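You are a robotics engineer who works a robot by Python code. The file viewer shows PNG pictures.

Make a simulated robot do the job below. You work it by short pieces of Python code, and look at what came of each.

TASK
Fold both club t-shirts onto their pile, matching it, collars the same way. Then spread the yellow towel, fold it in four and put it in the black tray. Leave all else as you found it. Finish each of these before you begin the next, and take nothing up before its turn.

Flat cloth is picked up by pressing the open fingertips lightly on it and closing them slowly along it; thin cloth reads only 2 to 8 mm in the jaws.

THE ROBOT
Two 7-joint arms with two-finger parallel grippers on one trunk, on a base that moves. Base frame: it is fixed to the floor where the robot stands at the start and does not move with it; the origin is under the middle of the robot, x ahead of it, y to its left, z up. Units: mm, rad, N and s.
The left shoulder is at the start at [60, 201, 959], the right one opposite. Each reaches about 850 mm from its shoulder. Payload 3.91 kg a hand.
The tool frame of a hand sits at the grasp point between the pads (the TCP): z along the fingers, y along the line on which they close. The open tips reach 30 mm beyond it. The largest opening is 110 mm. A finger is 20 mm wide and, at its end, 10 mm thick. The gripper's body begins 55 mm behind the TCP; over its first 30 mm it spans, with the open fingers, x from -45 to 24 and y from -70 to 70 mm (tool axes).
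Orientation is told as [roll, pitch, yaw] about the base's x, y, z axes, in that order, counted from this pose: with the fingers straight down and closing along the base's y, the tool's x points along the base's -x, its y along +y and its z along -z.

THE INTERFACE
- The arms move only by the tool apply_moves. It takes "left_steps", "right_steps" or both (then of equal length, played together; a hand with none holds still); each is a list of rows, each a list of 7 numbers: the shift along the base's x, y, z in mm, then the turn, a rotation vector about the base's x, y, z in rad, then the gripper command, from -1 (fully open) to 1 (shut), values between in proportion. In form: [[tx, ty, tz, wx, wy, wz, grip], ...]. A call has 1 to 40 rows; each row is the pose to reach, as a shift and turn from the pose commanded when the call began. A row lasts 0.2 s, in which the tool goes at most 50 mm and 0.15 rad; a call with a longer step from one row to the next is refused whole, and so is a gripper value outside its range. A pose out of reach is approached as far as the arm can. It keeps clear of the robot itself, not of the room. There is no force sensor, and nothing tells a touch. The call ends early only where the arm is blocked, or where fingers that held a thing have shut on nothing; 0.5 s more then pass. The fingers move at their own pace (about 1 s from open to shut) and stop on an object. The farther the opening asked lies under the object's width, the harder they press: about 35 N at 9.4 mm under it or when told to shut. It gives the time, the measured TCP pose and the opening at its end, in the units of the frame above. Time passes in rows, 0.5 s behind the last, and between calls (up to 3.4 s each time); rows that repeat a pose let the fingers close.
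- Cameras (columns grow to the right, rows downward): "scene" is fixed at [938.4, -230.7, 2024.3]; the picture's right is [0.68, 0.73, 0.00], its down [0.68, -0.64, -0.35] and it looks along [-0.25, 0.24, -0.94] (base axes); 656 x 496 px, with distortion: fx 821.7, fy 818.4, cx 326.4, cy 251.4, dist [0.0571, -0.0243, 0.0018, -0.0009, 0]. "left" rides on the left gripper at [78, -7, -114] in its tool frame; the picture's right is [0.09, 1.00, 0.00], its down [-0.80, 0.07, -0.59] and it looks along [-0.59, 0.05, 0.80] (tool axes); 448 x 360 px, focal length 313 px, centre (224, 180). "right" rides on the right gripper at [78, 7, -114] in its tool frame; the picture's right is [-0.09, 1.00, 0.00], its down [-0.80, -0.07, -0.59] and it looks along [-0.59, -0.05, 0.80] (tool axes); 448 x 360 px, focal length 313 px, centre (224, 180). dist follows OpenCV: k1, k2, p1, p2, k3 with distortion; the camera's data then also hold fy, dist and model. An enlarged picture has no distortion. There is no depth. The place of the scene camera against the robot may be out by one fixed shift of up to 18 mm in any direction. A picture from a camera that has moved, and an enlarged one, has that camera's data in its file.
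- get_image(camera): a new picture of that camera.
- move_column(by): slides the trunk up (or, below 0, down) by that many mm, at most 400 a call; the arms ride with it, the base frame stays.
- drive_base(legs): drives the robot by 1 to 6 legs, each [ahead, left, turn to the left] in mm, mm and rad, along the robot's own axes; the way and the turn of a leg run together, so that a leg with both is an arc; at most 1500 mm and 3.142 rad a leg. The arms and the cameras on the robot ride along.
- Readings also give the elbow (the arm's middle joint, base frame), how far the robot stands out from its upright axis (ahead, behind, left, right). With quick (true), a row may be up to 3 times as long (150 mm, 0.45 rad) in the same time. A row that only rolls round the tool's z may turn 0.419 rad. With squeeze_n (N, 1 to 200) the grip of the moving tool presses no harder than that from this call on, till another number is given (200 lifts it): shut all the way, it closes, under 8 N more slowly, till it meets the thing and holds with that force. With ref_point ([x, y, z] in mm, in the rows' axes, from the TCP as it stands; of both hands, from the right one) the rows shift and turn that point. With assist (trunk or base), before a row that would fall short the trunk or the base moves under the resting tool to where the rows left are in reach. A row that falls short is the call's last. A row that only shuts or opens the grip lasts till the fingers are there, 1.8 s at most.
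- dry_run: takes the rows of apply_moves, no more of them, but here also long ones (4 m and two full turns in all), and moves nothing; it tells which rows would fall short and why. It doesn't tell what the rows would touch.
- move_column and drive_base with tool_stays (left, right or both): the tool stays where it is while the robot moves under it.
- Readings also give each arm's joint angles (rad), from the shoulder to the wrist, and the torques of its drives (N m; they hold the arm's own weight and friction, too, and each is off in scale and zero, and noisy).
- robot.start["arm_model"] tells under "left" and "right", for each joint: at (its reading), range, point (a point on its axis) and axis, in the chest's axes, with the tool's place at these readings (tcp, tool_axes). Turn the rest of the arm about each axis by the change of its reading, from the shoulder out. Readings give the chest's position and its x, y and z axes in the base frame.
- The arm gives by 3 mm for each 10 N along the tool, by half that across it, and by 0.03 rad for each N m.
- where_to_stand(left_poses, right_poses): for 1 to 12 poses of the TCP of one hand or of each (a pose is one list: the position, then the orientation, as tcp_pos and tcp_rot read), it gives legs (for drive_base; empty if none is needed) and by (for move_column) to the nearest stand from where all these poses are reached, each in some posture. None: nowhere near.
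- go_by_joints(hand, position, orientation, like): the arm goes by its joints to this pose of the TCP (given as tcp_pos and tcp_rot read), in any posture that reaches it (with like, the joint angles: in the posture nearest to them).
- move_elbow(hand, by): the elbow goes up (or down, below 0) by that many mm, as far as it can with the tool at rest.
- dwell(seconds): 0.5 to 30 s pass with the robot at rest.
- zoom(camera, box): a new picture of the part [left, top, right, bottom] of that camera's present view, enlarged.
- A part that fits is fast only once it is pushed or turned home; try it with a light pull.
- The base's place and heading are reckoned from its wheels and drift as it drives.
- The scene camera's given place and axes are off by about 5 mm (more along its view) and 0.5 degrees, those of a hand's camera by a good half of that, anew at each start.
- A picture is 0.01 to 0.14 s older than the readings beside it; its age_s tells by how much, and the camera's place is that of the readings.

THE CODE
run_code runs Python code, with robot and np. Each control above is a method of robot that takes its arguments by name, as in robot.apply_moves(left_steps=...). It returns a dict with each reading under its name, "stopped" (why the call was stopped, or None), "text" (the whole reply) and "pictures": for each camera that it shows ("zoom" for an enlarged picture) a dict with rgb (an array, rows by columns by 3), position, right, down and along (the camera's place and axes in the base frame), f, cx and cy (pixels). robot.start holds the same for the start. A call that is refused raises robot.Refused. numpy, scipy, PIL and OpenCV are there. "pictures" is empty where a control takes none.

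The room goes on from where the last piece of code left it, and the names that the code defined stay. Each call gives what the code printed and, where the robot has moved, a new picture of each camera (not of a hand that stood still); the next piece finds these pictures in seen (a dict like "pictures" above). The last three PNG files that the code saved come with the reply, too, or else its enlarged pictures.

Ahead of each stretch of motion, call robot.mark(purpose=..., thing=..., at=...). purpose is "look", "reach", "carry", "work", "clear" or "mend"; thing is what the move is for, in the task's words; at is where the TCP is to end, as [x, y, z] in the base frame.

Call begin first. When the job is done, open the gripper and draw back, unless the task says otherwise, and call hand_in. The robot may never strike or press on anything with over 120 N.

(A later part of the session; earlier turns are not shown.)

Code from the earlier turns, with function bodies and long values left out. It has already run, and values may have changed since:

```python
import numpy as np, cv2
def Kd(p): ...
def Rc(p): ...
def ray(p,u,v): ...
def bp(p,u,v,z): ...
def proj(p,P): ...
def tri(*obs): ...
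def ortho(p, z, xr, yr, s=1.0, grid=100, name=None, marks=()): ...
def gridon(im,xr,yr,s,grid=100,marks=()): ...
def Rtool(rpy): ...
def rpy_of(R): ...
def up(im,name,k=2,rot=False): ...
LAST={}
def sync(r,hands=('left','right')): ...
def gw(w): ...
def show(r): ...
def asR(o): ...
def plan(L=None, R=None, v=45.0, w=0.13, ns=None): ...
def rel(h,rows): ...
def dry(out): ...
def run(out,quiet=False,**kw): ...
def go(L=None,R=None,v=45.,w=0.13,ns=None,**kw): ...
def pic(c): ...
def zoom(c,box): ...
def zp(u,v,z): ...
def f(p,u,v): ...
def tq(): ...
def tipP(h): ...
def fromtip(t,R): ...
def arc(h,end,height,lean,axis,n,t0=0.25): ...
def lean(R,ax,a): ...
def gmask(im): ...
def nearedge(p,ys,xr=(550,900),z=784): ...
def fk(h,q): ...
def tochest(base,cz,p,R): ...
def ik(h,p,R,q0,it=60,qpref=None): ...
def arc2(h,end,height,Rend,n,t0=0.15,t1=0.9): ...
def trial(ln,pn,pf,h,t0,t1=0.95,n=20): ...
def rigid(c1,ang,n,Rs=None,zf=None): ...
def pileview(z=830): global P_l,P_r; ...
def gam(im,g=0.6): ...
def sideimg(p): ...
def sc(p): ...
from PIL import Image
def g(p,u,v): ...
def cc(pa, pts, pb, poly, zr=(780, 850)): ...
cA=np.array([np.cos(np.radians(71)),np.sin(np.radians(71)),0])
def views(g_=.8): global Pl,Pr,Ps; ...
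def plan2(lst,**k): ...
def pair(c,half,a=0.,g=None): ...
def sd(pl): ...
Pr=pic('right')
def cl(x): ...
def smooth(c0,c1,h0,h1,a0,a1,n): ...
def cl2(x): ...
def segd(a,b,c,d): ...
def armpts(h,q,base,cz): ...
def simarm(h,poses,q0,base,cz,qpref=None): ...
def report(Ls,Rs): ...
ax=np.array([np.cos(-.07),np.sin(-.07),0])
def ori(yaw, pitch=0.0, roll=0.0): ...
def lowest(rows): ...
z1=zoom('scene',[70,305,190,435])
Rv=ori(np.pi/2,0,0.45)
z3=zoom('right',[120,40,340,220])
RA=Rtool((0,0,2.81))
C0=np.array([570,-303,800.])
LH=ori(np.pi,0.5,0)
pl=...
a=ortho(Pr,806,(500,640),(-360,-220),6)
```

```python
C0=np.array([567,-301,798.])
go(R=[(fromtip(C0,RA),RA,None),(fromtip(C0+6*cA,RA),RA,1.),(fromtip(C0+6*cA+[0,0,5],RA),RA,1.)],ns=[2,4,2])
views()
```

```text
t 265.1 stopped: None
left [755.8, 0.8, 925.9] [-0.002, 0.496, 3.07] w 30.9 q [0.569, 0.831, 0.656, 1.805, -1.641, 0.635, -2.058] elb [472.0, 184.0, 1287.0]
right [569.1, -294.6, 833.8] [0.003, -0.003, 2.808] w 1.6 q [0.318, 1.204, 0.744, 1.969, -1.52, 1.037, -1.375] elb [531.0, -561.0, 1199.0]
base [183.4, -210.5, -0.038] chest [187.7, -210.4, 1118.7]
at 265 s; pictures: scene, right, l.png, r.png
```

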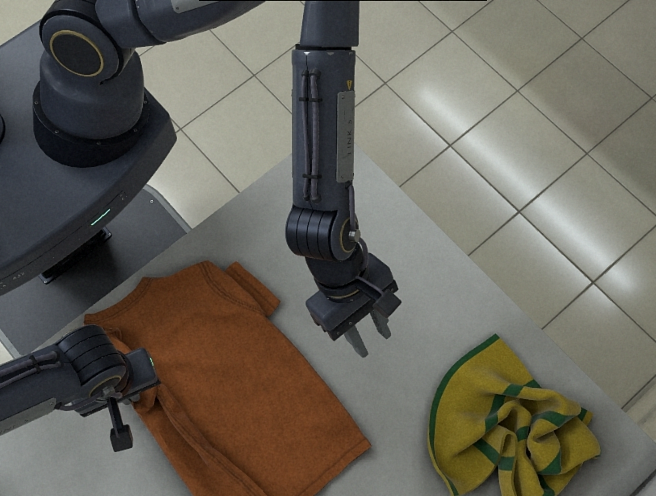

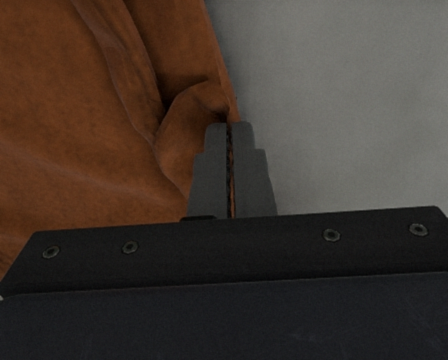

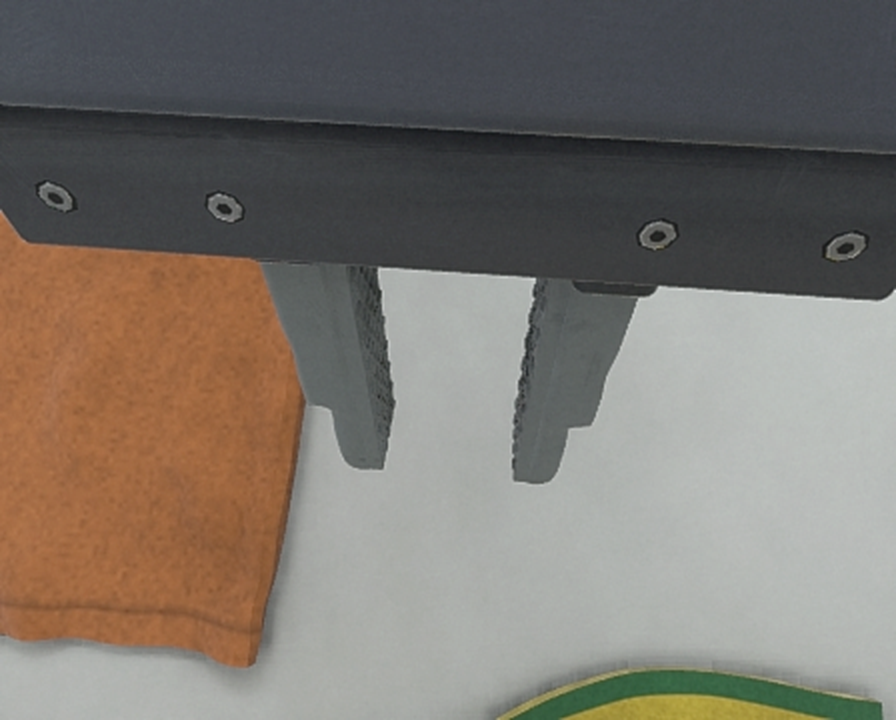

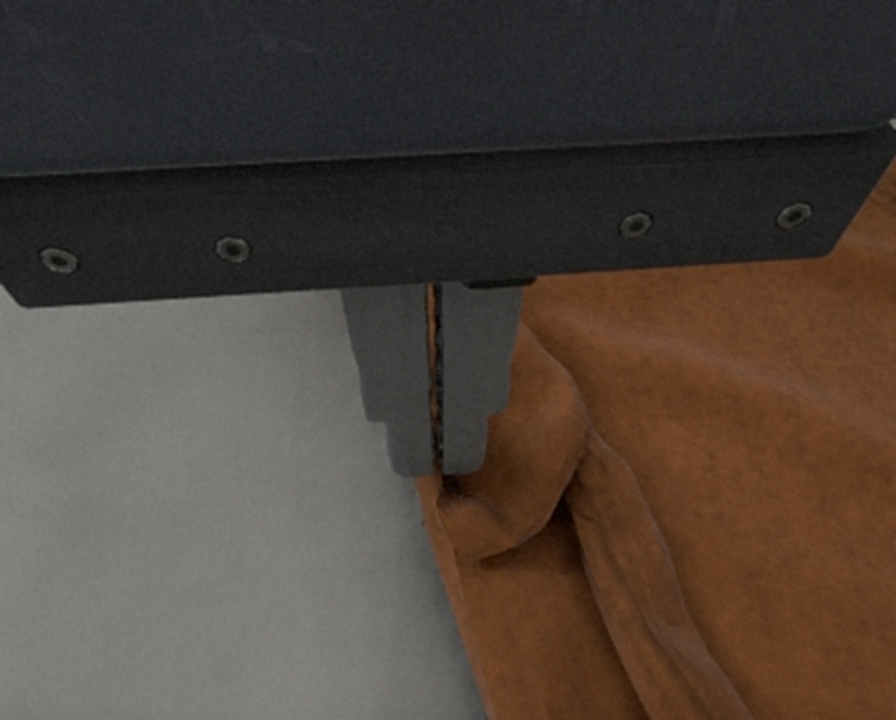

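```python
robot.mark(purpose='work',thing='orange club t-shirt, open the right sleeve across the back',at=[590,-185,825])
Rk=lean(RA,ax,-.2)
pl=plan(R=[(fromtip((572,-288,835),RA),RA,None),(fromtip((580,-265,866),Rk),Rk,None)],ns=[2,2])
if sd(pl): run(pl)
views()
z1=zoom('scene',[60,290,260,470]); up(gam(z1['rgb'],.6),'s.png',2)
```

```text
4 rows OK
t 266.5 stopped: None
left [755.9, 0.8, 925.9] [-0.002, 0.496, 3.07] w 30.9 q [0.569, 0.831, 0.658, 1.805, -1.637, 0.637, -2.059] elb [471.0, 184.0, 1286.0]
right [580.4, -257.8, 896.0] [0.196, 0.054, 2.815] w 1.6 q [0.073, 1.162, 0.796, 1.833, -1.314, 1.312, -1.363] elb [543.0, -494.0, 1236.0]
base [183.4, -210.5, -0.038] chest [187.8, -210.3, 1118.0]
at 267 s; pictures: scene, right, l.png, r.png, s.png
```

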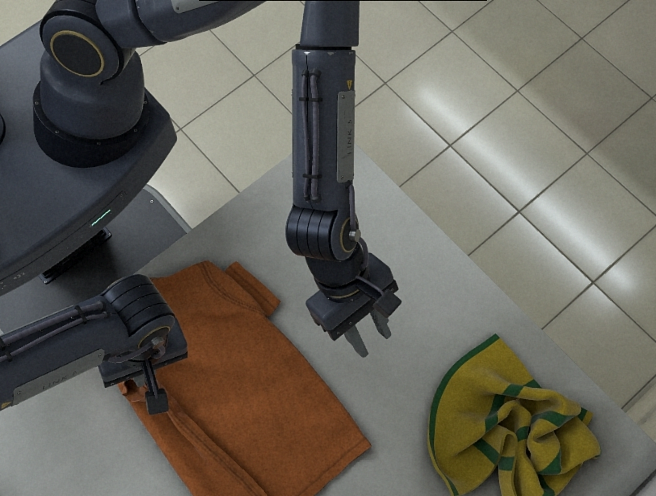

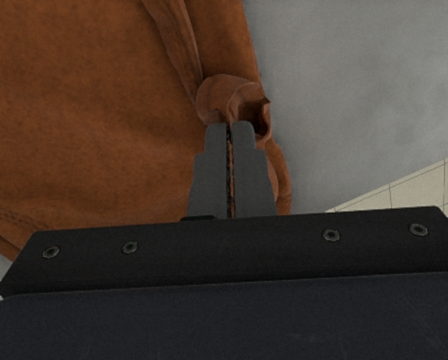

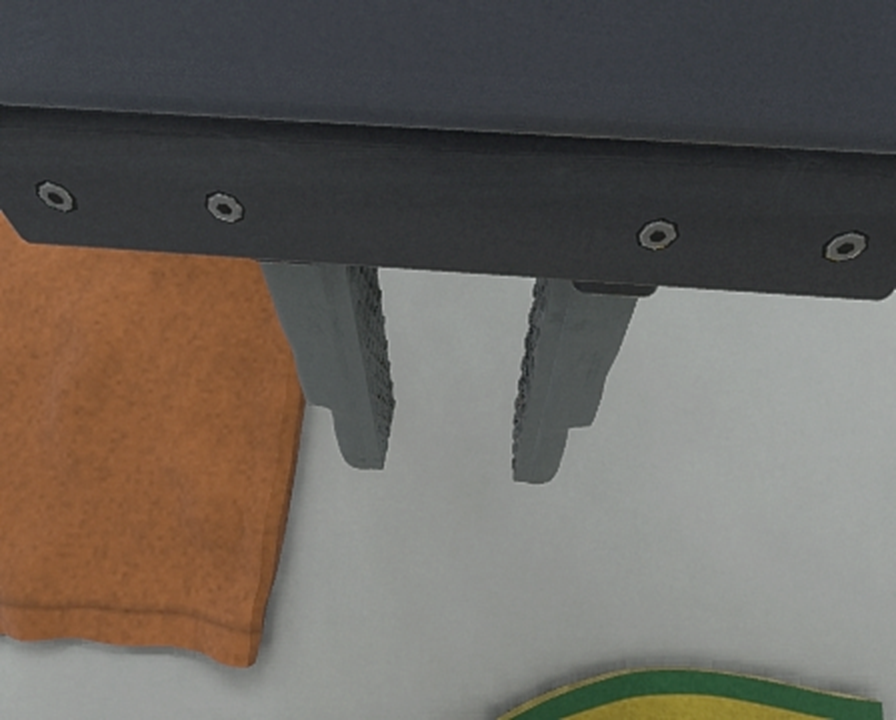

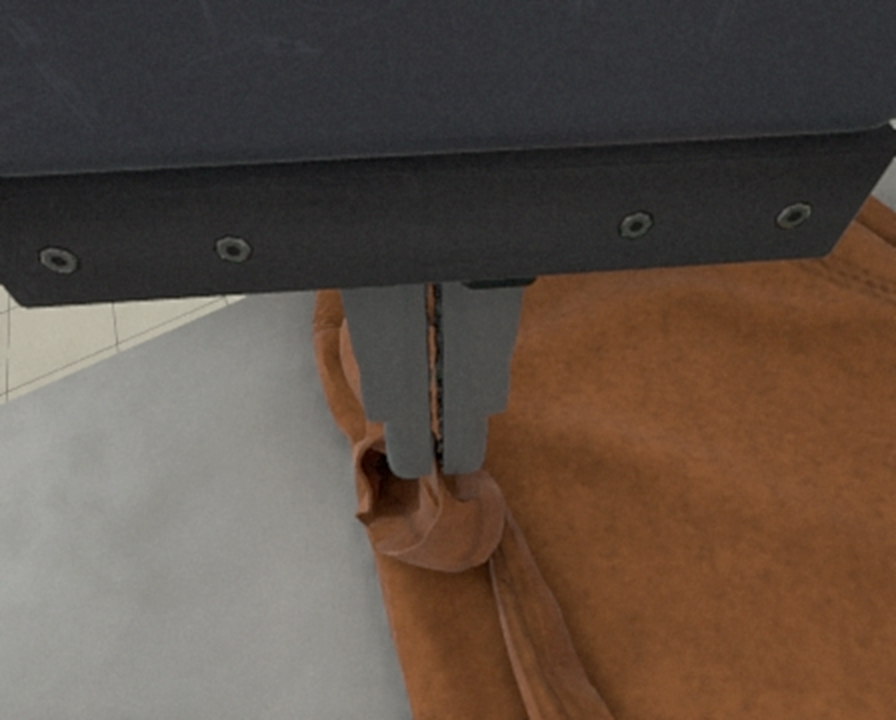

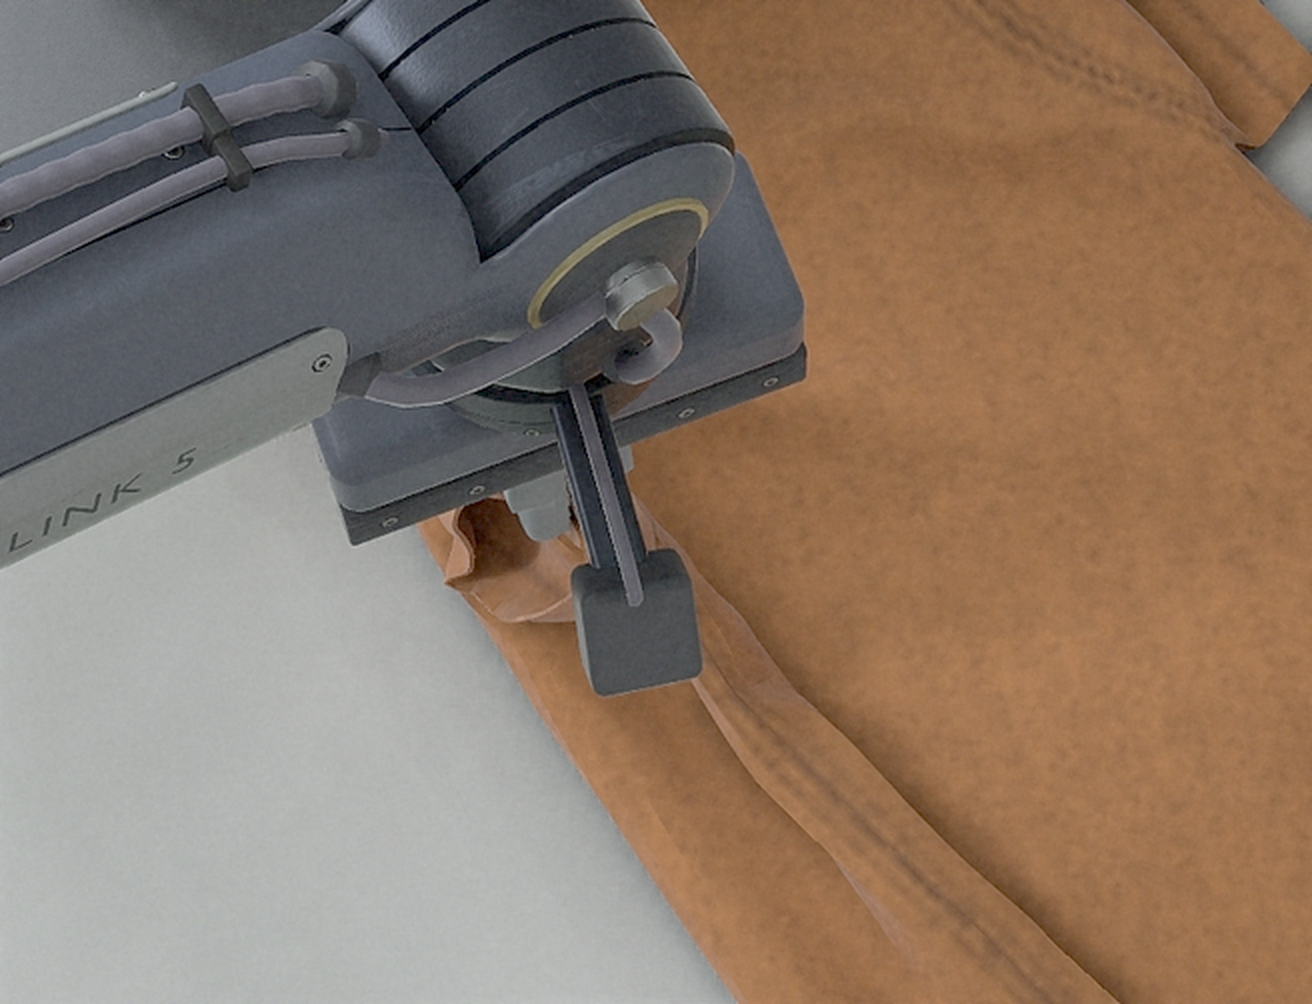

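```python
Rk1=lean(RA,ax,-.3);Rk2=lean(RA,ax,-.5)
pl=plan(R=[(fromtip((582,-235,870),Rk1),Rk1,None),(fromtip((583,-200,848),Rk2),Rk2,None),(fromtip((584,-176,806),Rk2),Rk2,None)],ns=[2,2,2])
if sd(pl): run(pl)
views()
z1=zoom('scene',[60,290,260,470]); up(gam(z1['rgb'],.6),'s.png',2)
```

```text
6 rows OK
t 268.5 stopped: None
left [755.8, 1.3, 925.8] [0.0, 0.496, 3.072] w 30.9 q [0.567, 0.831, 0.658, 1.805, -1.639, 0.637, -2.059] elb [471.0, 184.0, 1287.0]
right [585.0, -160.5, 832.9] [0.483, 0.126, 2.838] w 1.6 q [-0.314, 1.529, 0.663, 1.349, -1.286, 1.555, -1.333] elb [562.0, -334.0, 1167.0]
base [183.4, -210.5, -0.038] chest [187.8, -209.6, 1118.0]
at 269 s; pictures: scene, right, l.png, r.png, s.png
```

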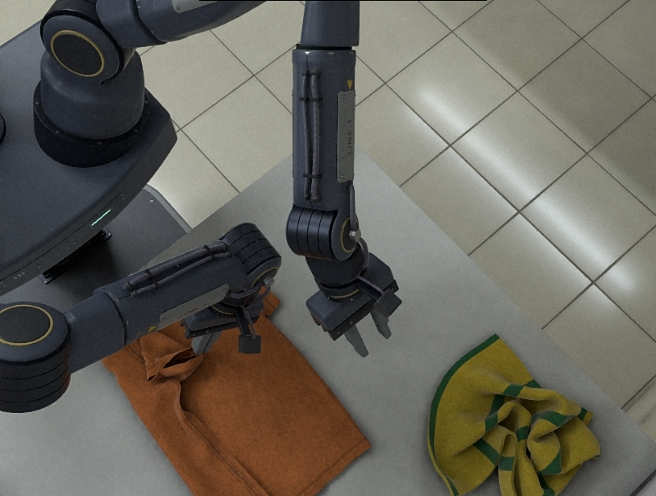

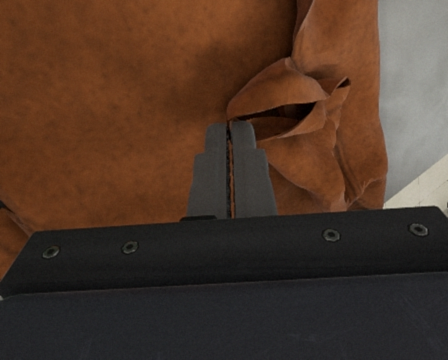

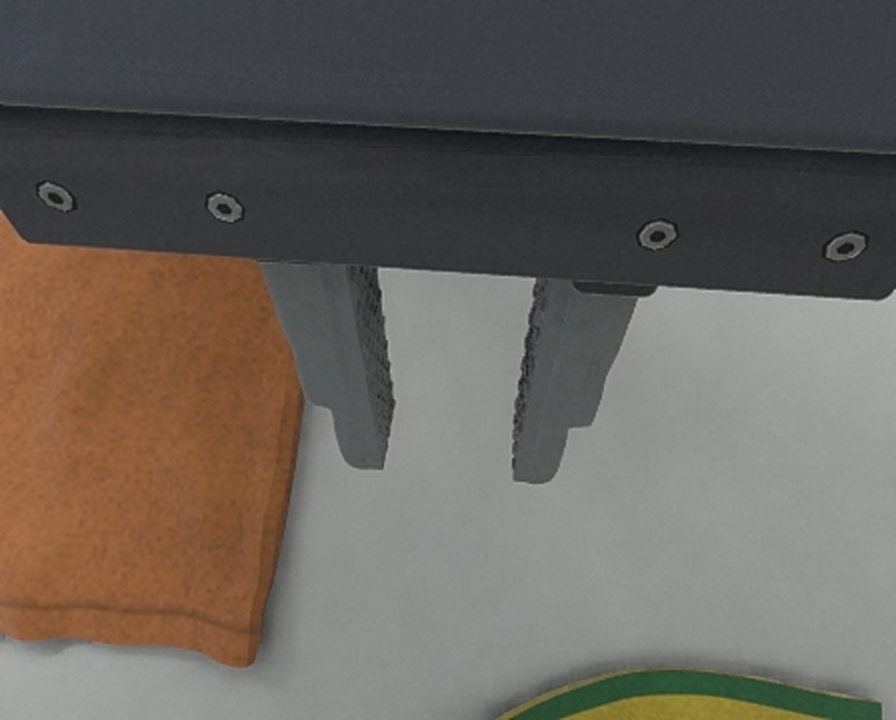

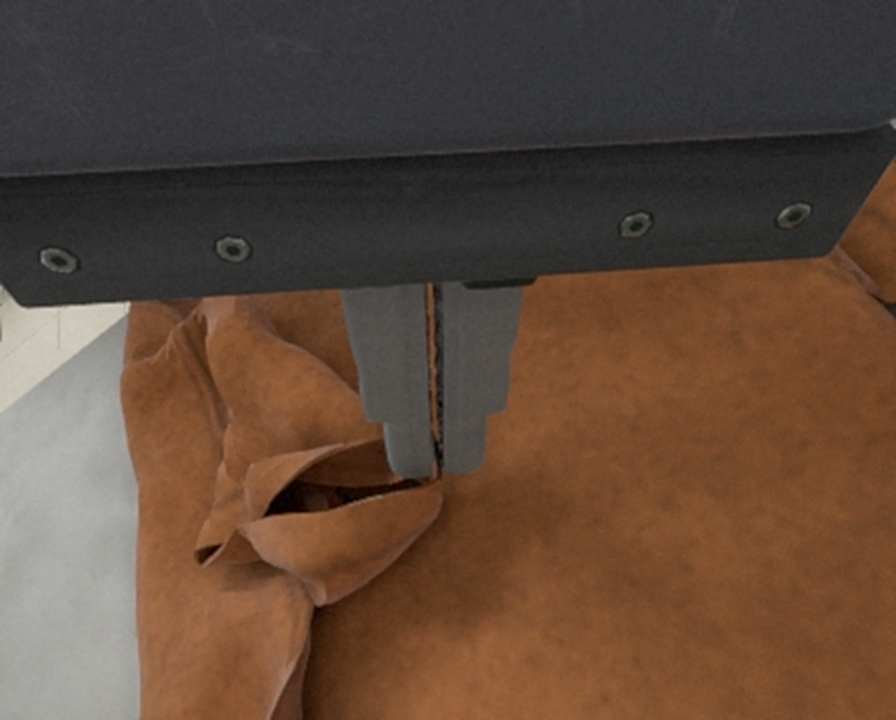

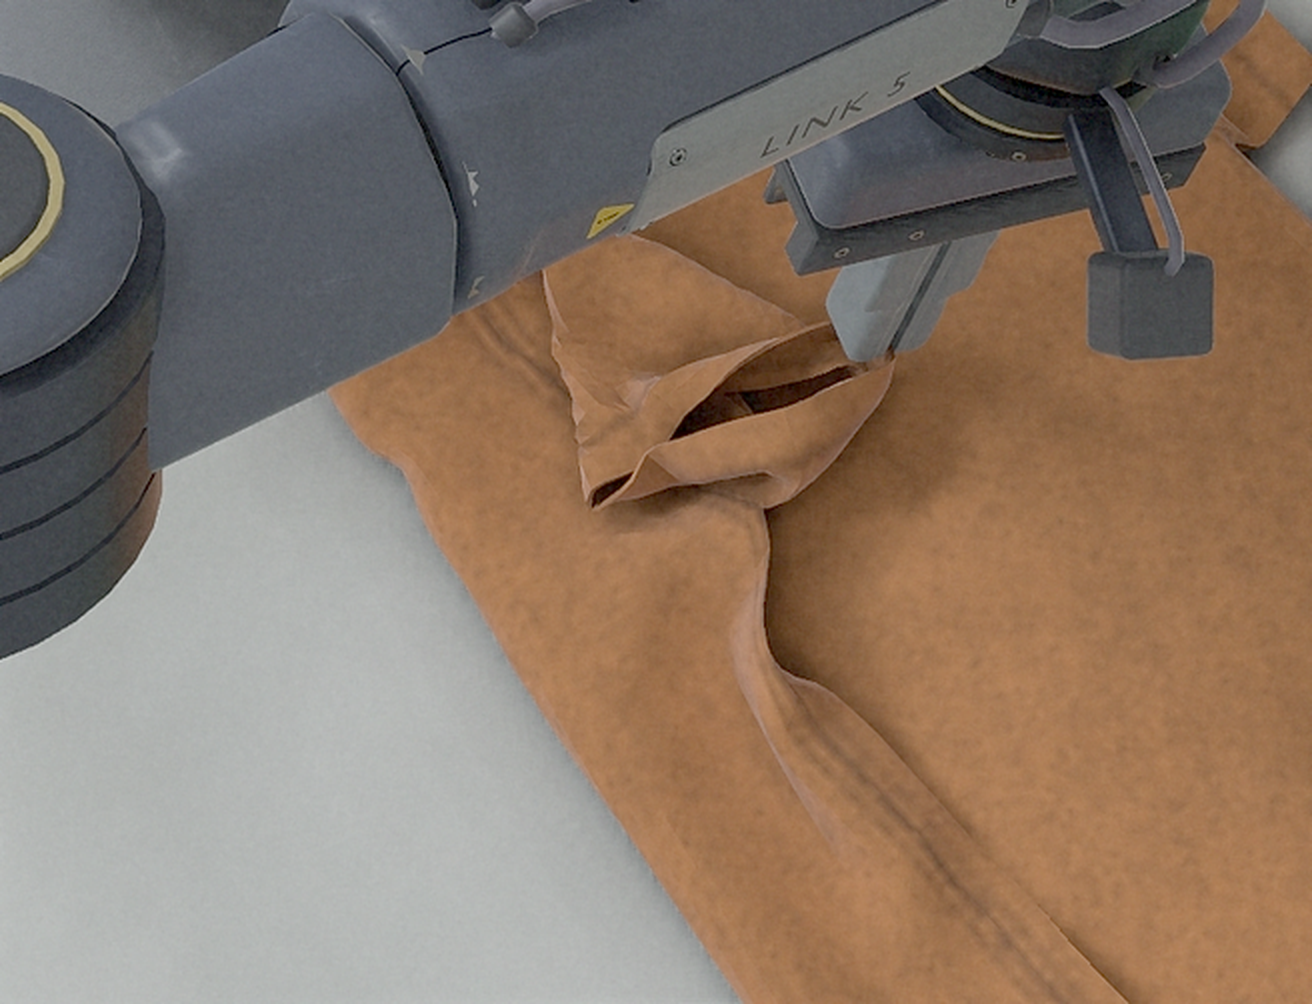

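```python
robot.mark(purpose='reach',thing='orange club t-shirt, tip of the right sleeve',at=[570,-270,865])
t0=tipP('right');Rt=Rtool((0,0,2.75))
pl=plan(R=[(fromtip(t0+[2,8,0],Rk2),Rk2,gw(22)),(fromtip(t0+[2,18,34],Rk1),Rk1,gw(28)),(fromtip((572,-262,850),Rt),Rt,gw(28))],ns=[3,2,3])
if sd(pl): run(pl)
views()
z1=zoom('scene',[60,290,260,470]); up(gam(z1['rgb'],.6),'s.png',2)
a=ortho(Pr,800,(480,660),(-340,-160),5)
Image.fromarray(gridon(gam(a,.7),(480,660),(-340,-160),5,20)).save('o.png')
```

```text
8 rows OK
t 271.2 stopped: None
left [755.7, 0.7, 926.0] [-0.002, 0.496, 3.07] w 30.9 q [0.569, 0.831, 0.658, 1.805, -1.637, 0.637, -2.061] elb [471.0, 184.0, 1286.0]
right [571.7, -261.0, 880.7] [0.0, 0.0, 2.754] w 28.3 q [0.229, 1.15, 0.836, 1.943, -1.389, 1.117, -1.311] elb [533.0, -539.0, 1224.0]
base [183.4, -210.5, -0.038] chest [187.6, -210.6, 1117.9]
at 271 s; pictures: scene, right, r.png, s.png, o.png
```

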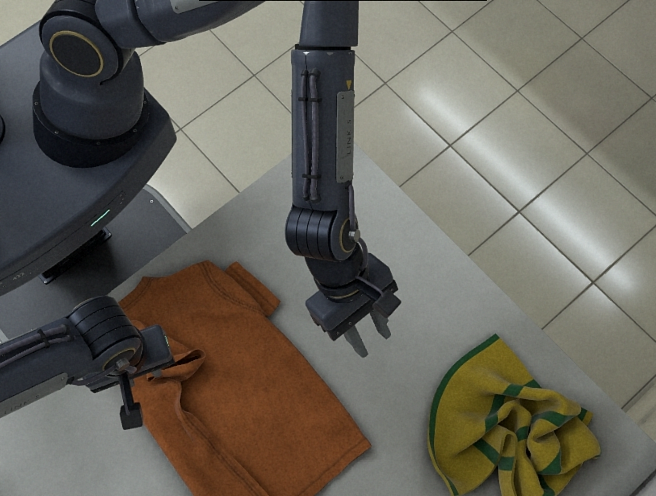

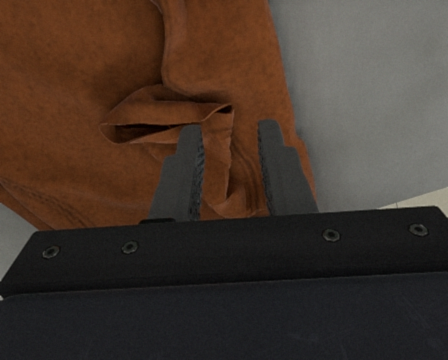

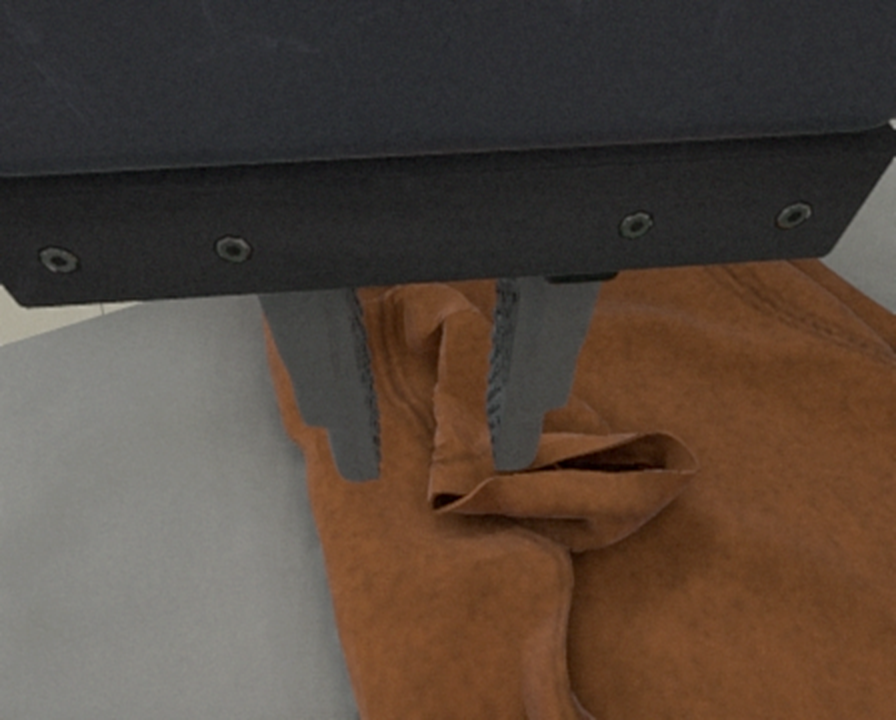

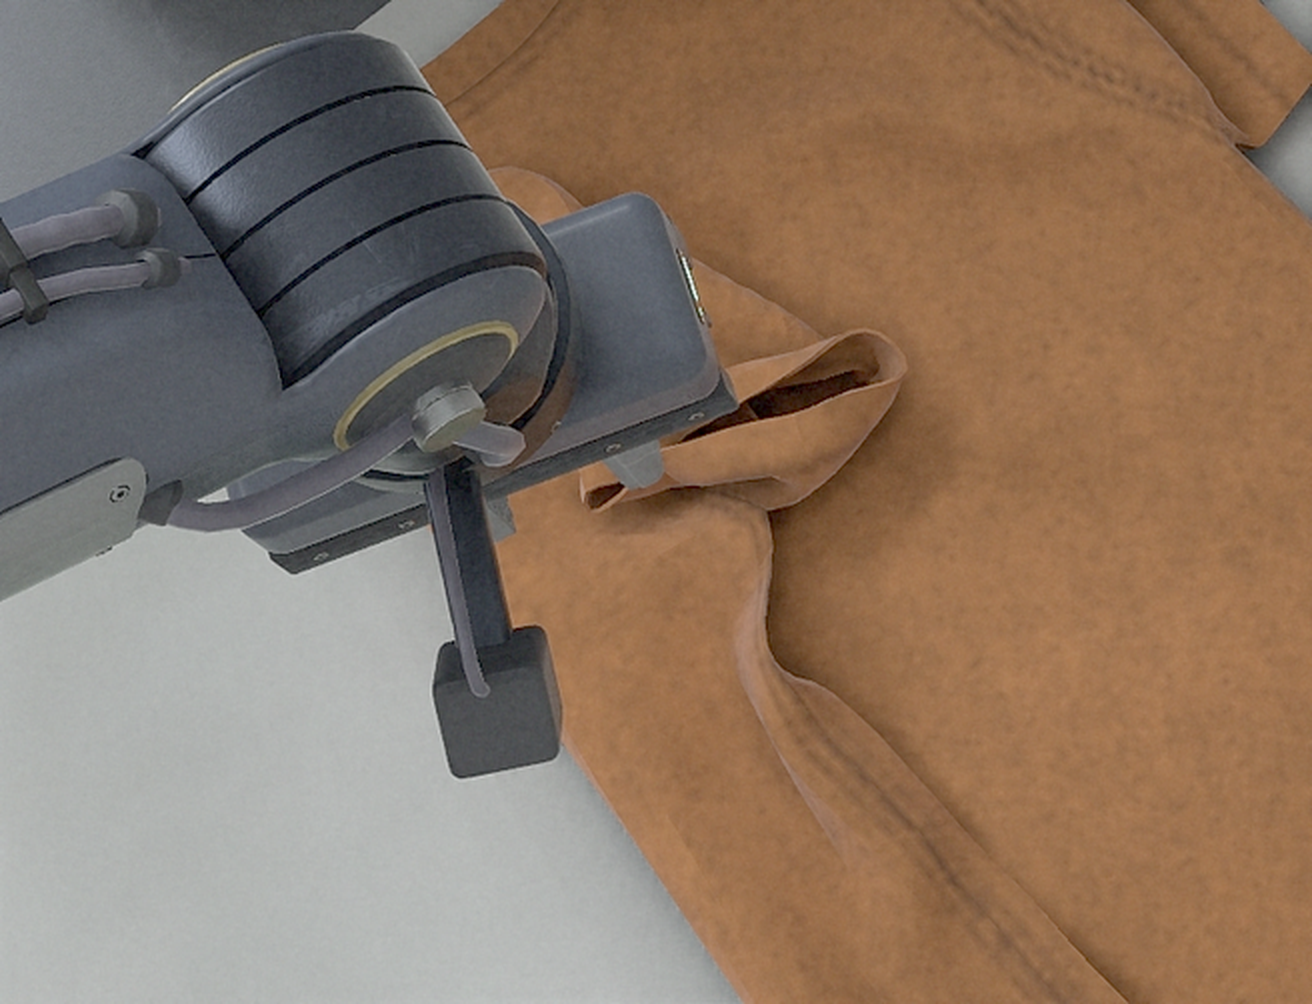

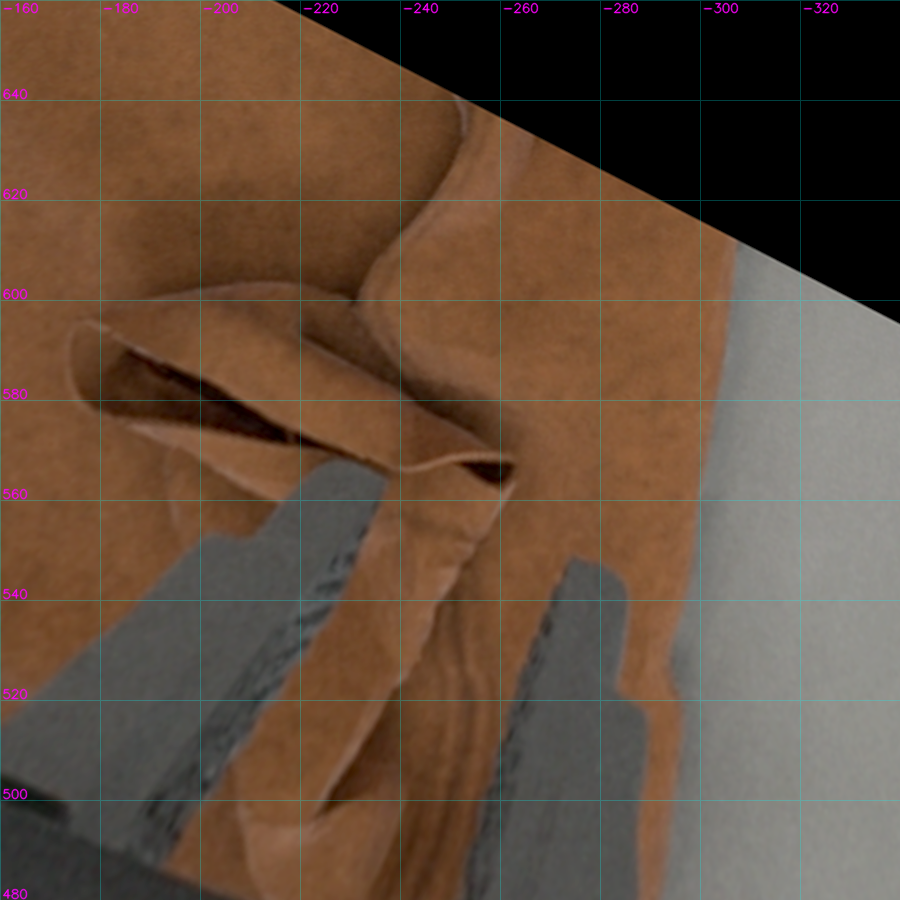

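```python
print(tri(f(Pr,432,508),g(z1,592,508)))
print(tri(f(Pr,697,468),g(z1,905,365)))
print(tri(f(Pr,572,552),g(z1,770,512)))
print(tri(f(Pr,305,448),g(z1,385,458)))
```

```text
(array([ 576.95215579, -266.89012542,  824.58929517]), [1.5350454072890087, 1.5350454072890234])
(array([ 598.21254586, -180.02980363,  806.07566076]), [2.0305553386399198, 2.0305553386396133])
(array([ 602.67237825, -232.05421331,  802.76441975]), [2.6926591320280506, 2.692659132028082])
(array([ 521.76943016, -296.04964039,  795.69960441]), [3.2807667685441912, 3.2807667685442574])
at 271 s; pictures: none, as the robot has not moved
```

```python
T0=np.array([564,-255,802.])
go(R=[(fromtip(T0,Rt),Rt,None),(fromtip(T0+[1,2,5],Rt),Rt,1.),(fromtip(T0+[1,3,9],Rt),Rt,1.)],ns=[2,4,2])
if LAST['right_gripper_width']>1.3:
    robot.mark(purpose='work',thing='orange club t-shirt, open the right sleeve across the back',at=[524,-145,826])
    Re=lean(Rtool((0,0,3.6)),ax,-.4)
    pl={'right':arc2('right',(525,-156,799),42,Re,9,0.1,0.9)}
    if sd(pl): run(pl)
views()
z1=zoom('scene',[60,290,260,470]); up(gam(z1['rgb'],.6),'s.png',2)
```

```text
t 273.1 stopped: None
left [755.9, 0.9, 925.9] [-0.002, 0.496, 3.07] w 30.9 q [0.569, 0.829, 0.658, 1.805, -1.635, 0.637, -2.061] elb [471.0, 184.0, 1286.0]
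right [564.8, -250.9, 841.8] [0.0, -0.002, 2.752] w 1.3 q [0.199, 1.239, 0.761, 1.93, -1.487, 1.063, -1.241] elb [546.0, -524.0, 1199.0]
base [183.4, -210.5, -0.038] chest [187.7, -210.3, 1117.5]
at 273 s; pictures: scene, right, l.png, r.png, s.png
```

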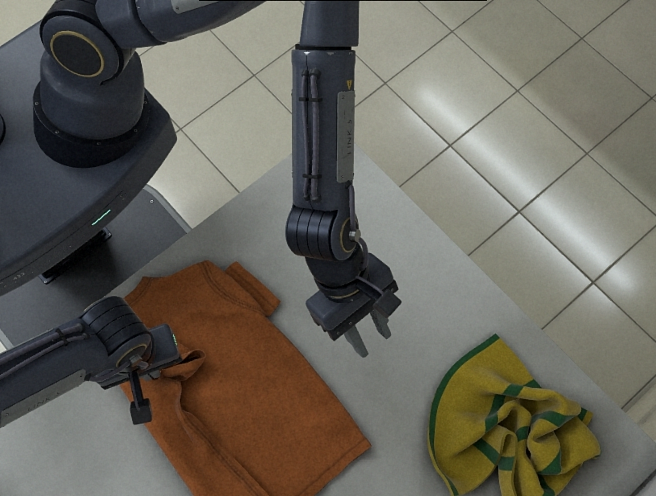

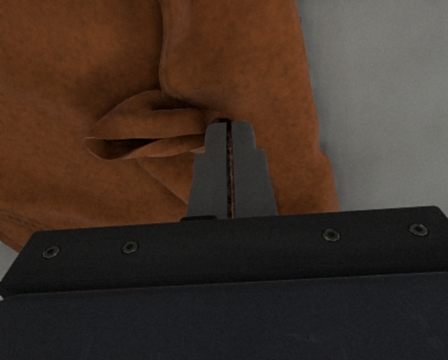

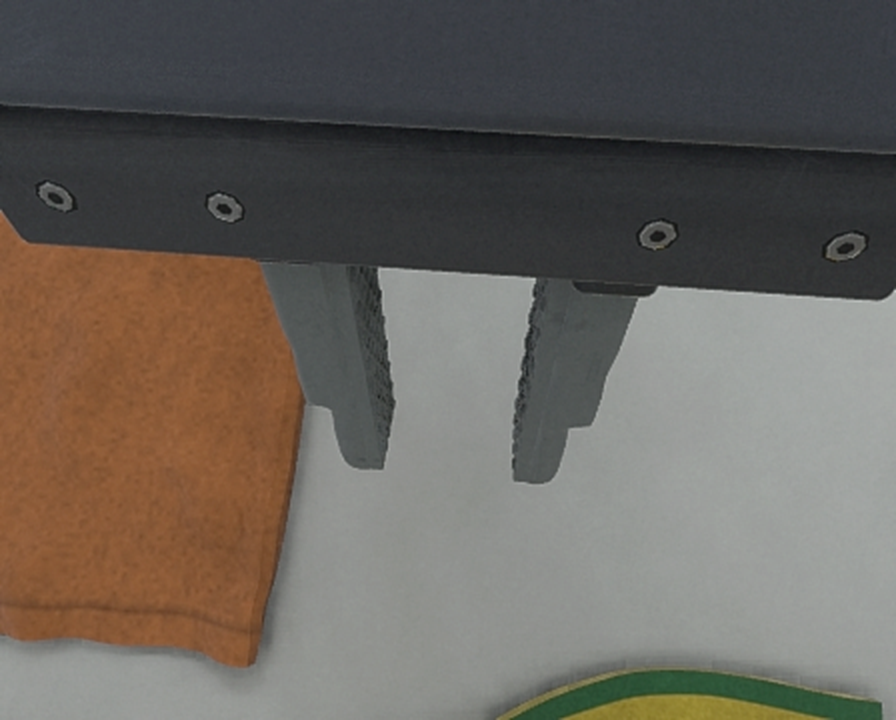

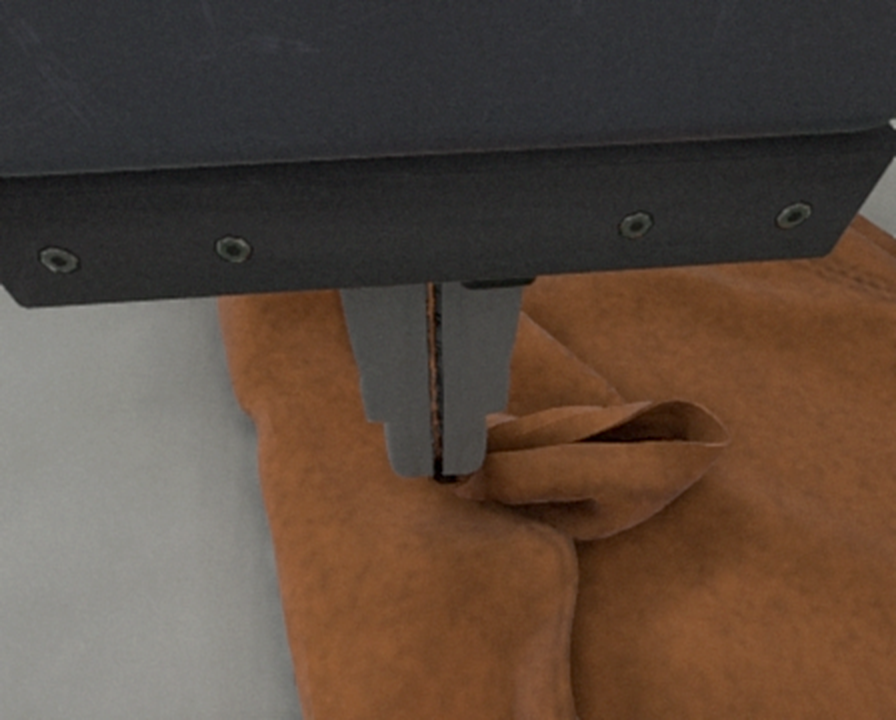

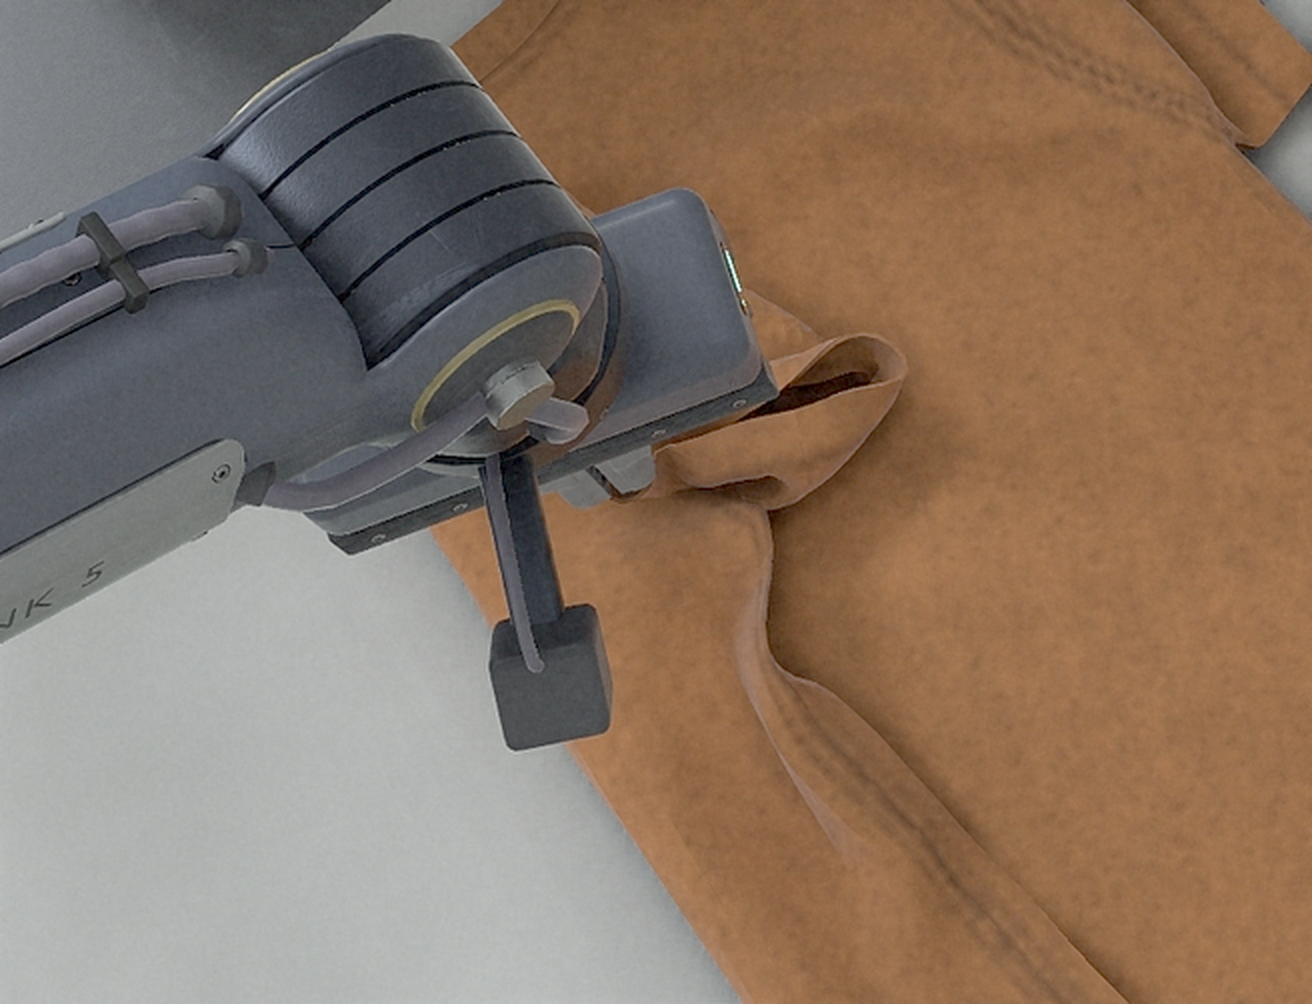

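```python
robot.mark(purpose='work',thing='orange club t-shirt, open the right sleeve across the back',at=[524,-145,826])
Re=lean(Rtool((0,0,3.5)),ax,-.3)
pl={'right':arc2('right',(525,-152,797),26,Re,8,0.1,0.9)}
if sd(pl): run(pl)
views()
z1=zoom('scene',[60,290,260,470]); up(gam(z1['rgb'],.6),'s.png',2)
```

```text
8 rows OK
time_s: 274.4
left_tcp_pos: [755.9, 1.0, 925.8]
left_tcp_rot: [-0.002, 0.496, 3.07]
left_gripper_width: 30.9
left_joint angles: [0.569, 0.833, 0.656, 1.805, -1.641, 0.635, -2.058]
left_joint torques: [-5.39, -14.97, 4.92, -3.35, -0.26, -0.23, 0.0]
left_elbow: [472.0, 184.0, 1287.0]
right_tcp_pos: [547.5, -202.0, 860.2]
right_tcp_rot: [0.14, -0.033, 3.089]
right_gripper_width: 0.0
right_joint angles: [-0.007, 1.312, 0.794, 1.815, -1.37, 1.255, -1.504]
right_joint torques: [-5.07, -12.69, 4.79, -0.69, 0.28, 0.31, -0.12]
right_elbow: [563.0, -455.0, 1201.0]
right joints allow a turn about the tool's z of: [6.283, -1.396]
trunk travel left (down, up): [-563.0, 27.0]
robot x, y, heading: [183.4, -210.5, -0.038]
stands out: [590.0, 290.0, 490.0, 300.0]
chest position: [187.7, -210.1, 1118.8]
chest axes: [[0.9992, -0.0399, -0.0023], [0.0399, 0.9992, -0.0007], [0.0023, 0.0006, 1.0]]
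stopped in row 4 (right hand): the held thing left the tool; the commanded pose is now the measured one
t 274.4 stopped: stopped in row 4 (right hand): the held thing left the tool; the commanded pose is now the measured one
left [755.9, 1.0, 925.8] [-0.002, 0.496, 3.07] w 30.9 q [0.569, 0.833, 0.656, 1.805, -1.641, 0.635, -2.058] elb [472.0, 184.0, 1287.0]
right [547.5, -202.0, 860.2] [0.14, -0.033, 3.089] w 0.0 q [-0.007, 1.312, 0.794, 1.815, -1.37, 1.255, -1.504] elb [563.0, -455.0, 1201.0]
base [183.4, -210.5, -0.038] chest [187.7, -210.1, 1118.8]
at 274 s; pictures: scene, right, l.png, r.png, s.png
```

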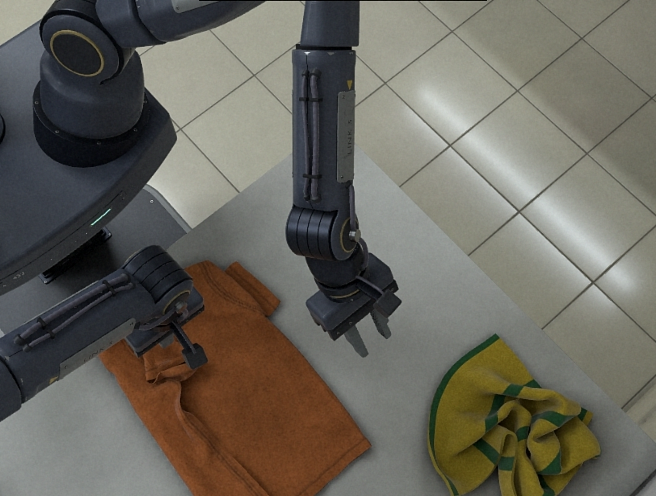

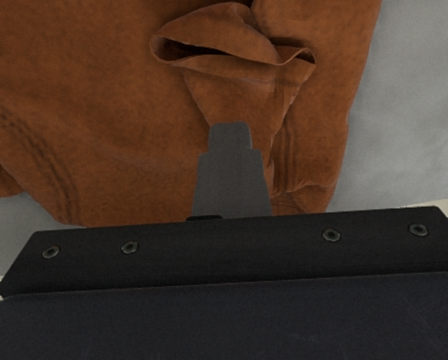

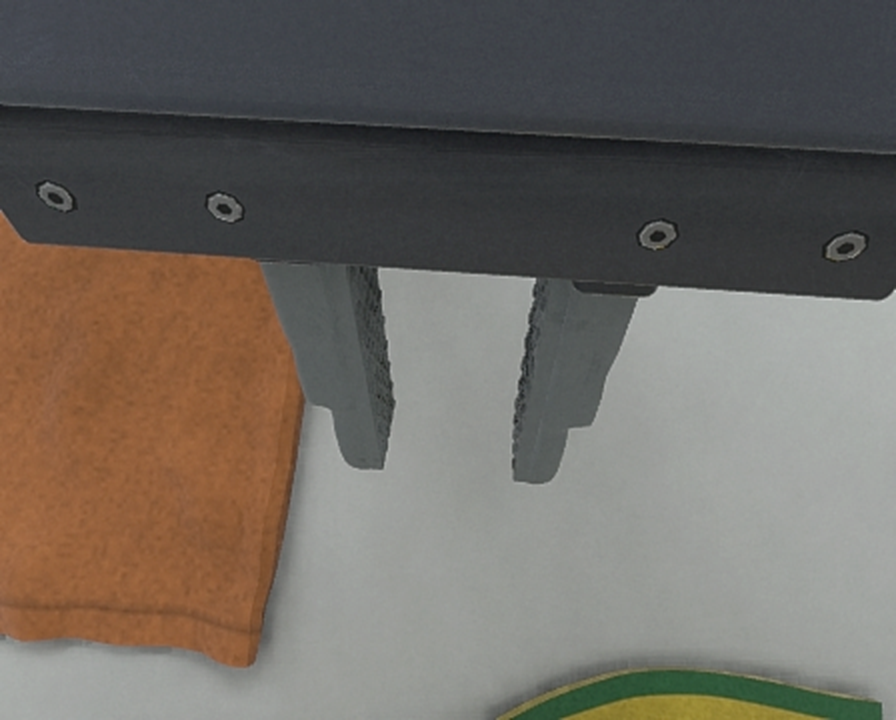

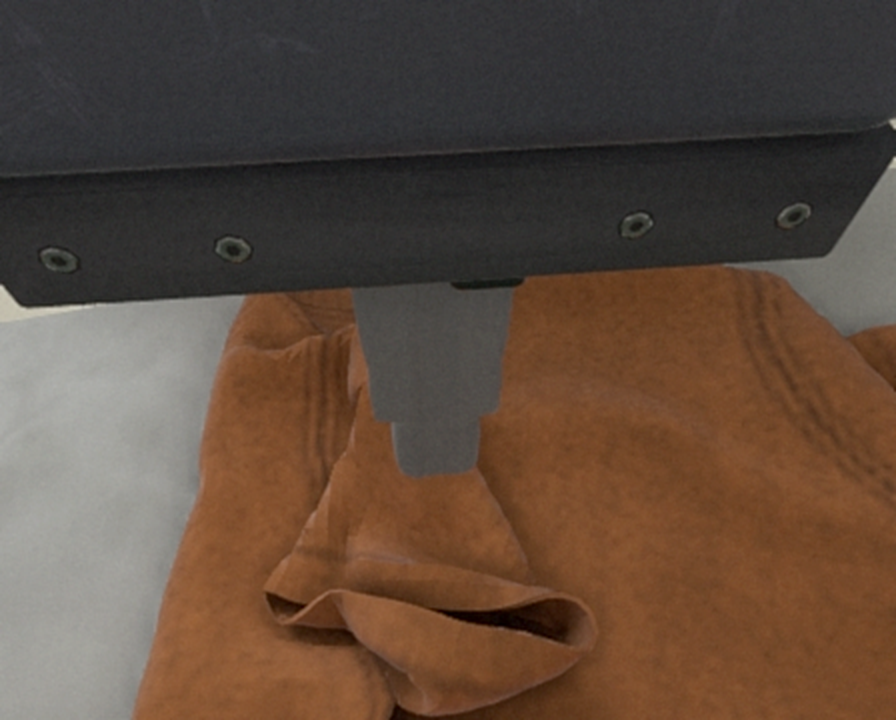

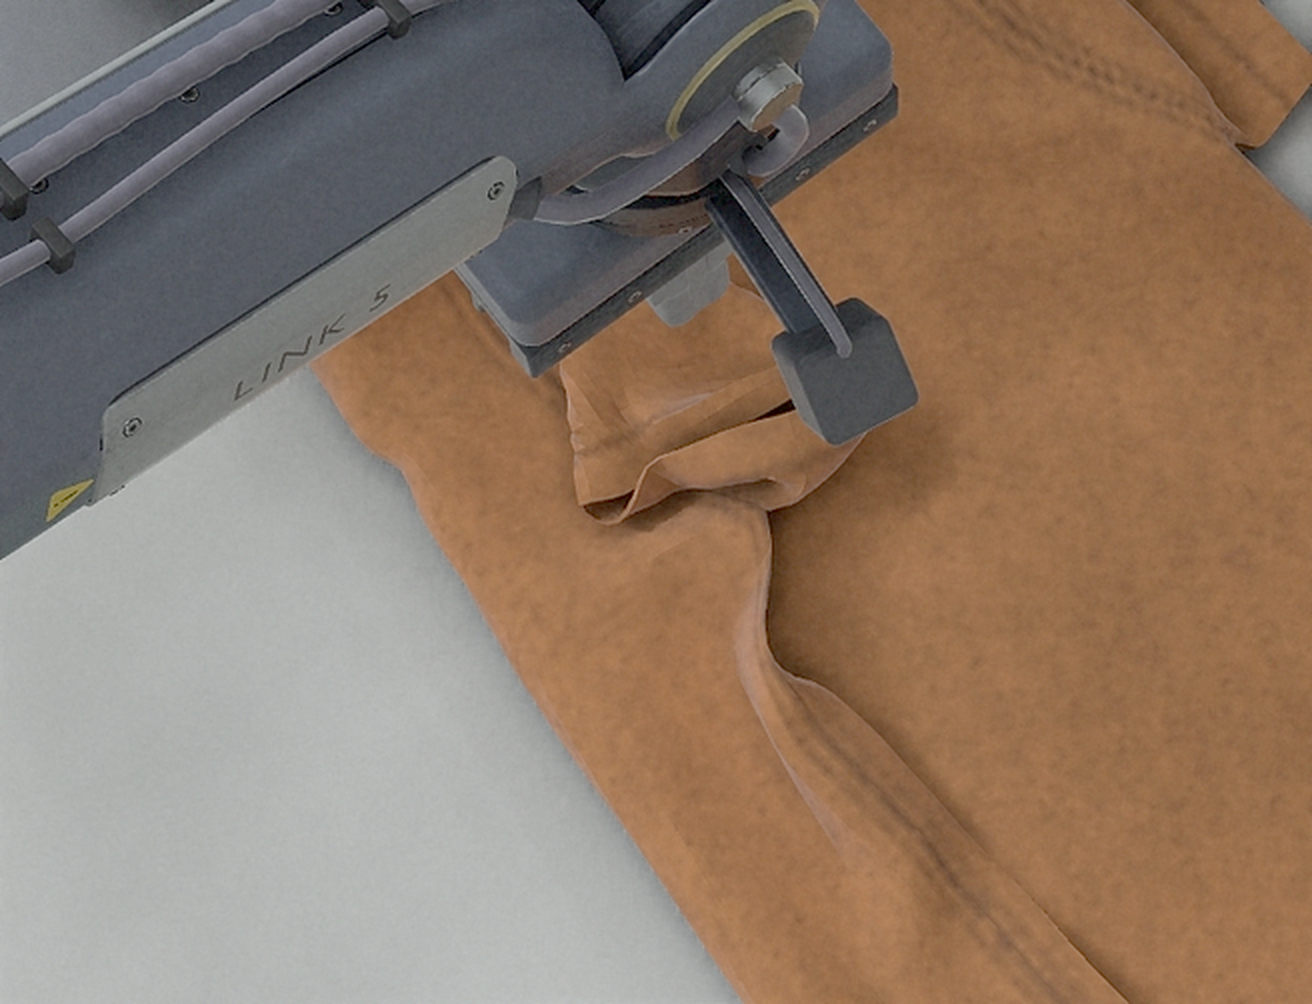

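```python
print(tri(f(Pr,268,595),g(z1,582,505)))
print(tri(f(Pr,283,623),g(z1,612,522)))
print(tri(f(Pr,335,590),g(z1,652,460)))
print(tri(f(Pr,305,537),g(z1,578,440)))
print(tri(f(Pr,412,714),g(z1,770,512)))
a=ortho(Pr,805,(480,660),(-340,-160),5)
Image.fromarray(gridon(gam(a,.7),(480,660),(-340,-160),5,20)).save('o.png')
```

```text
(array([ 564.65406905, -267.93658356,  793.10545085]), [1.9100404564667464, 1.9100404564666156])
(array([ 571.76783797, -265.18872674,  787.07956835]), [2.1764506103724797, 2.1764506103726786])
(array([ 569.58922447, -246.11972493,  799.57138579]), [2.2467429616909813, 2.246742961690833])
(array([ 550.21245963, -256.84259595,  795.14744996]), [2.4724237439891716, 2.472423743989202])
(array([ 596.21067531, -232.2786967 ,  769.12662456]), [0.22285151170644227, 0.22285151170658335])
at 274 s; pictures: o.png
```

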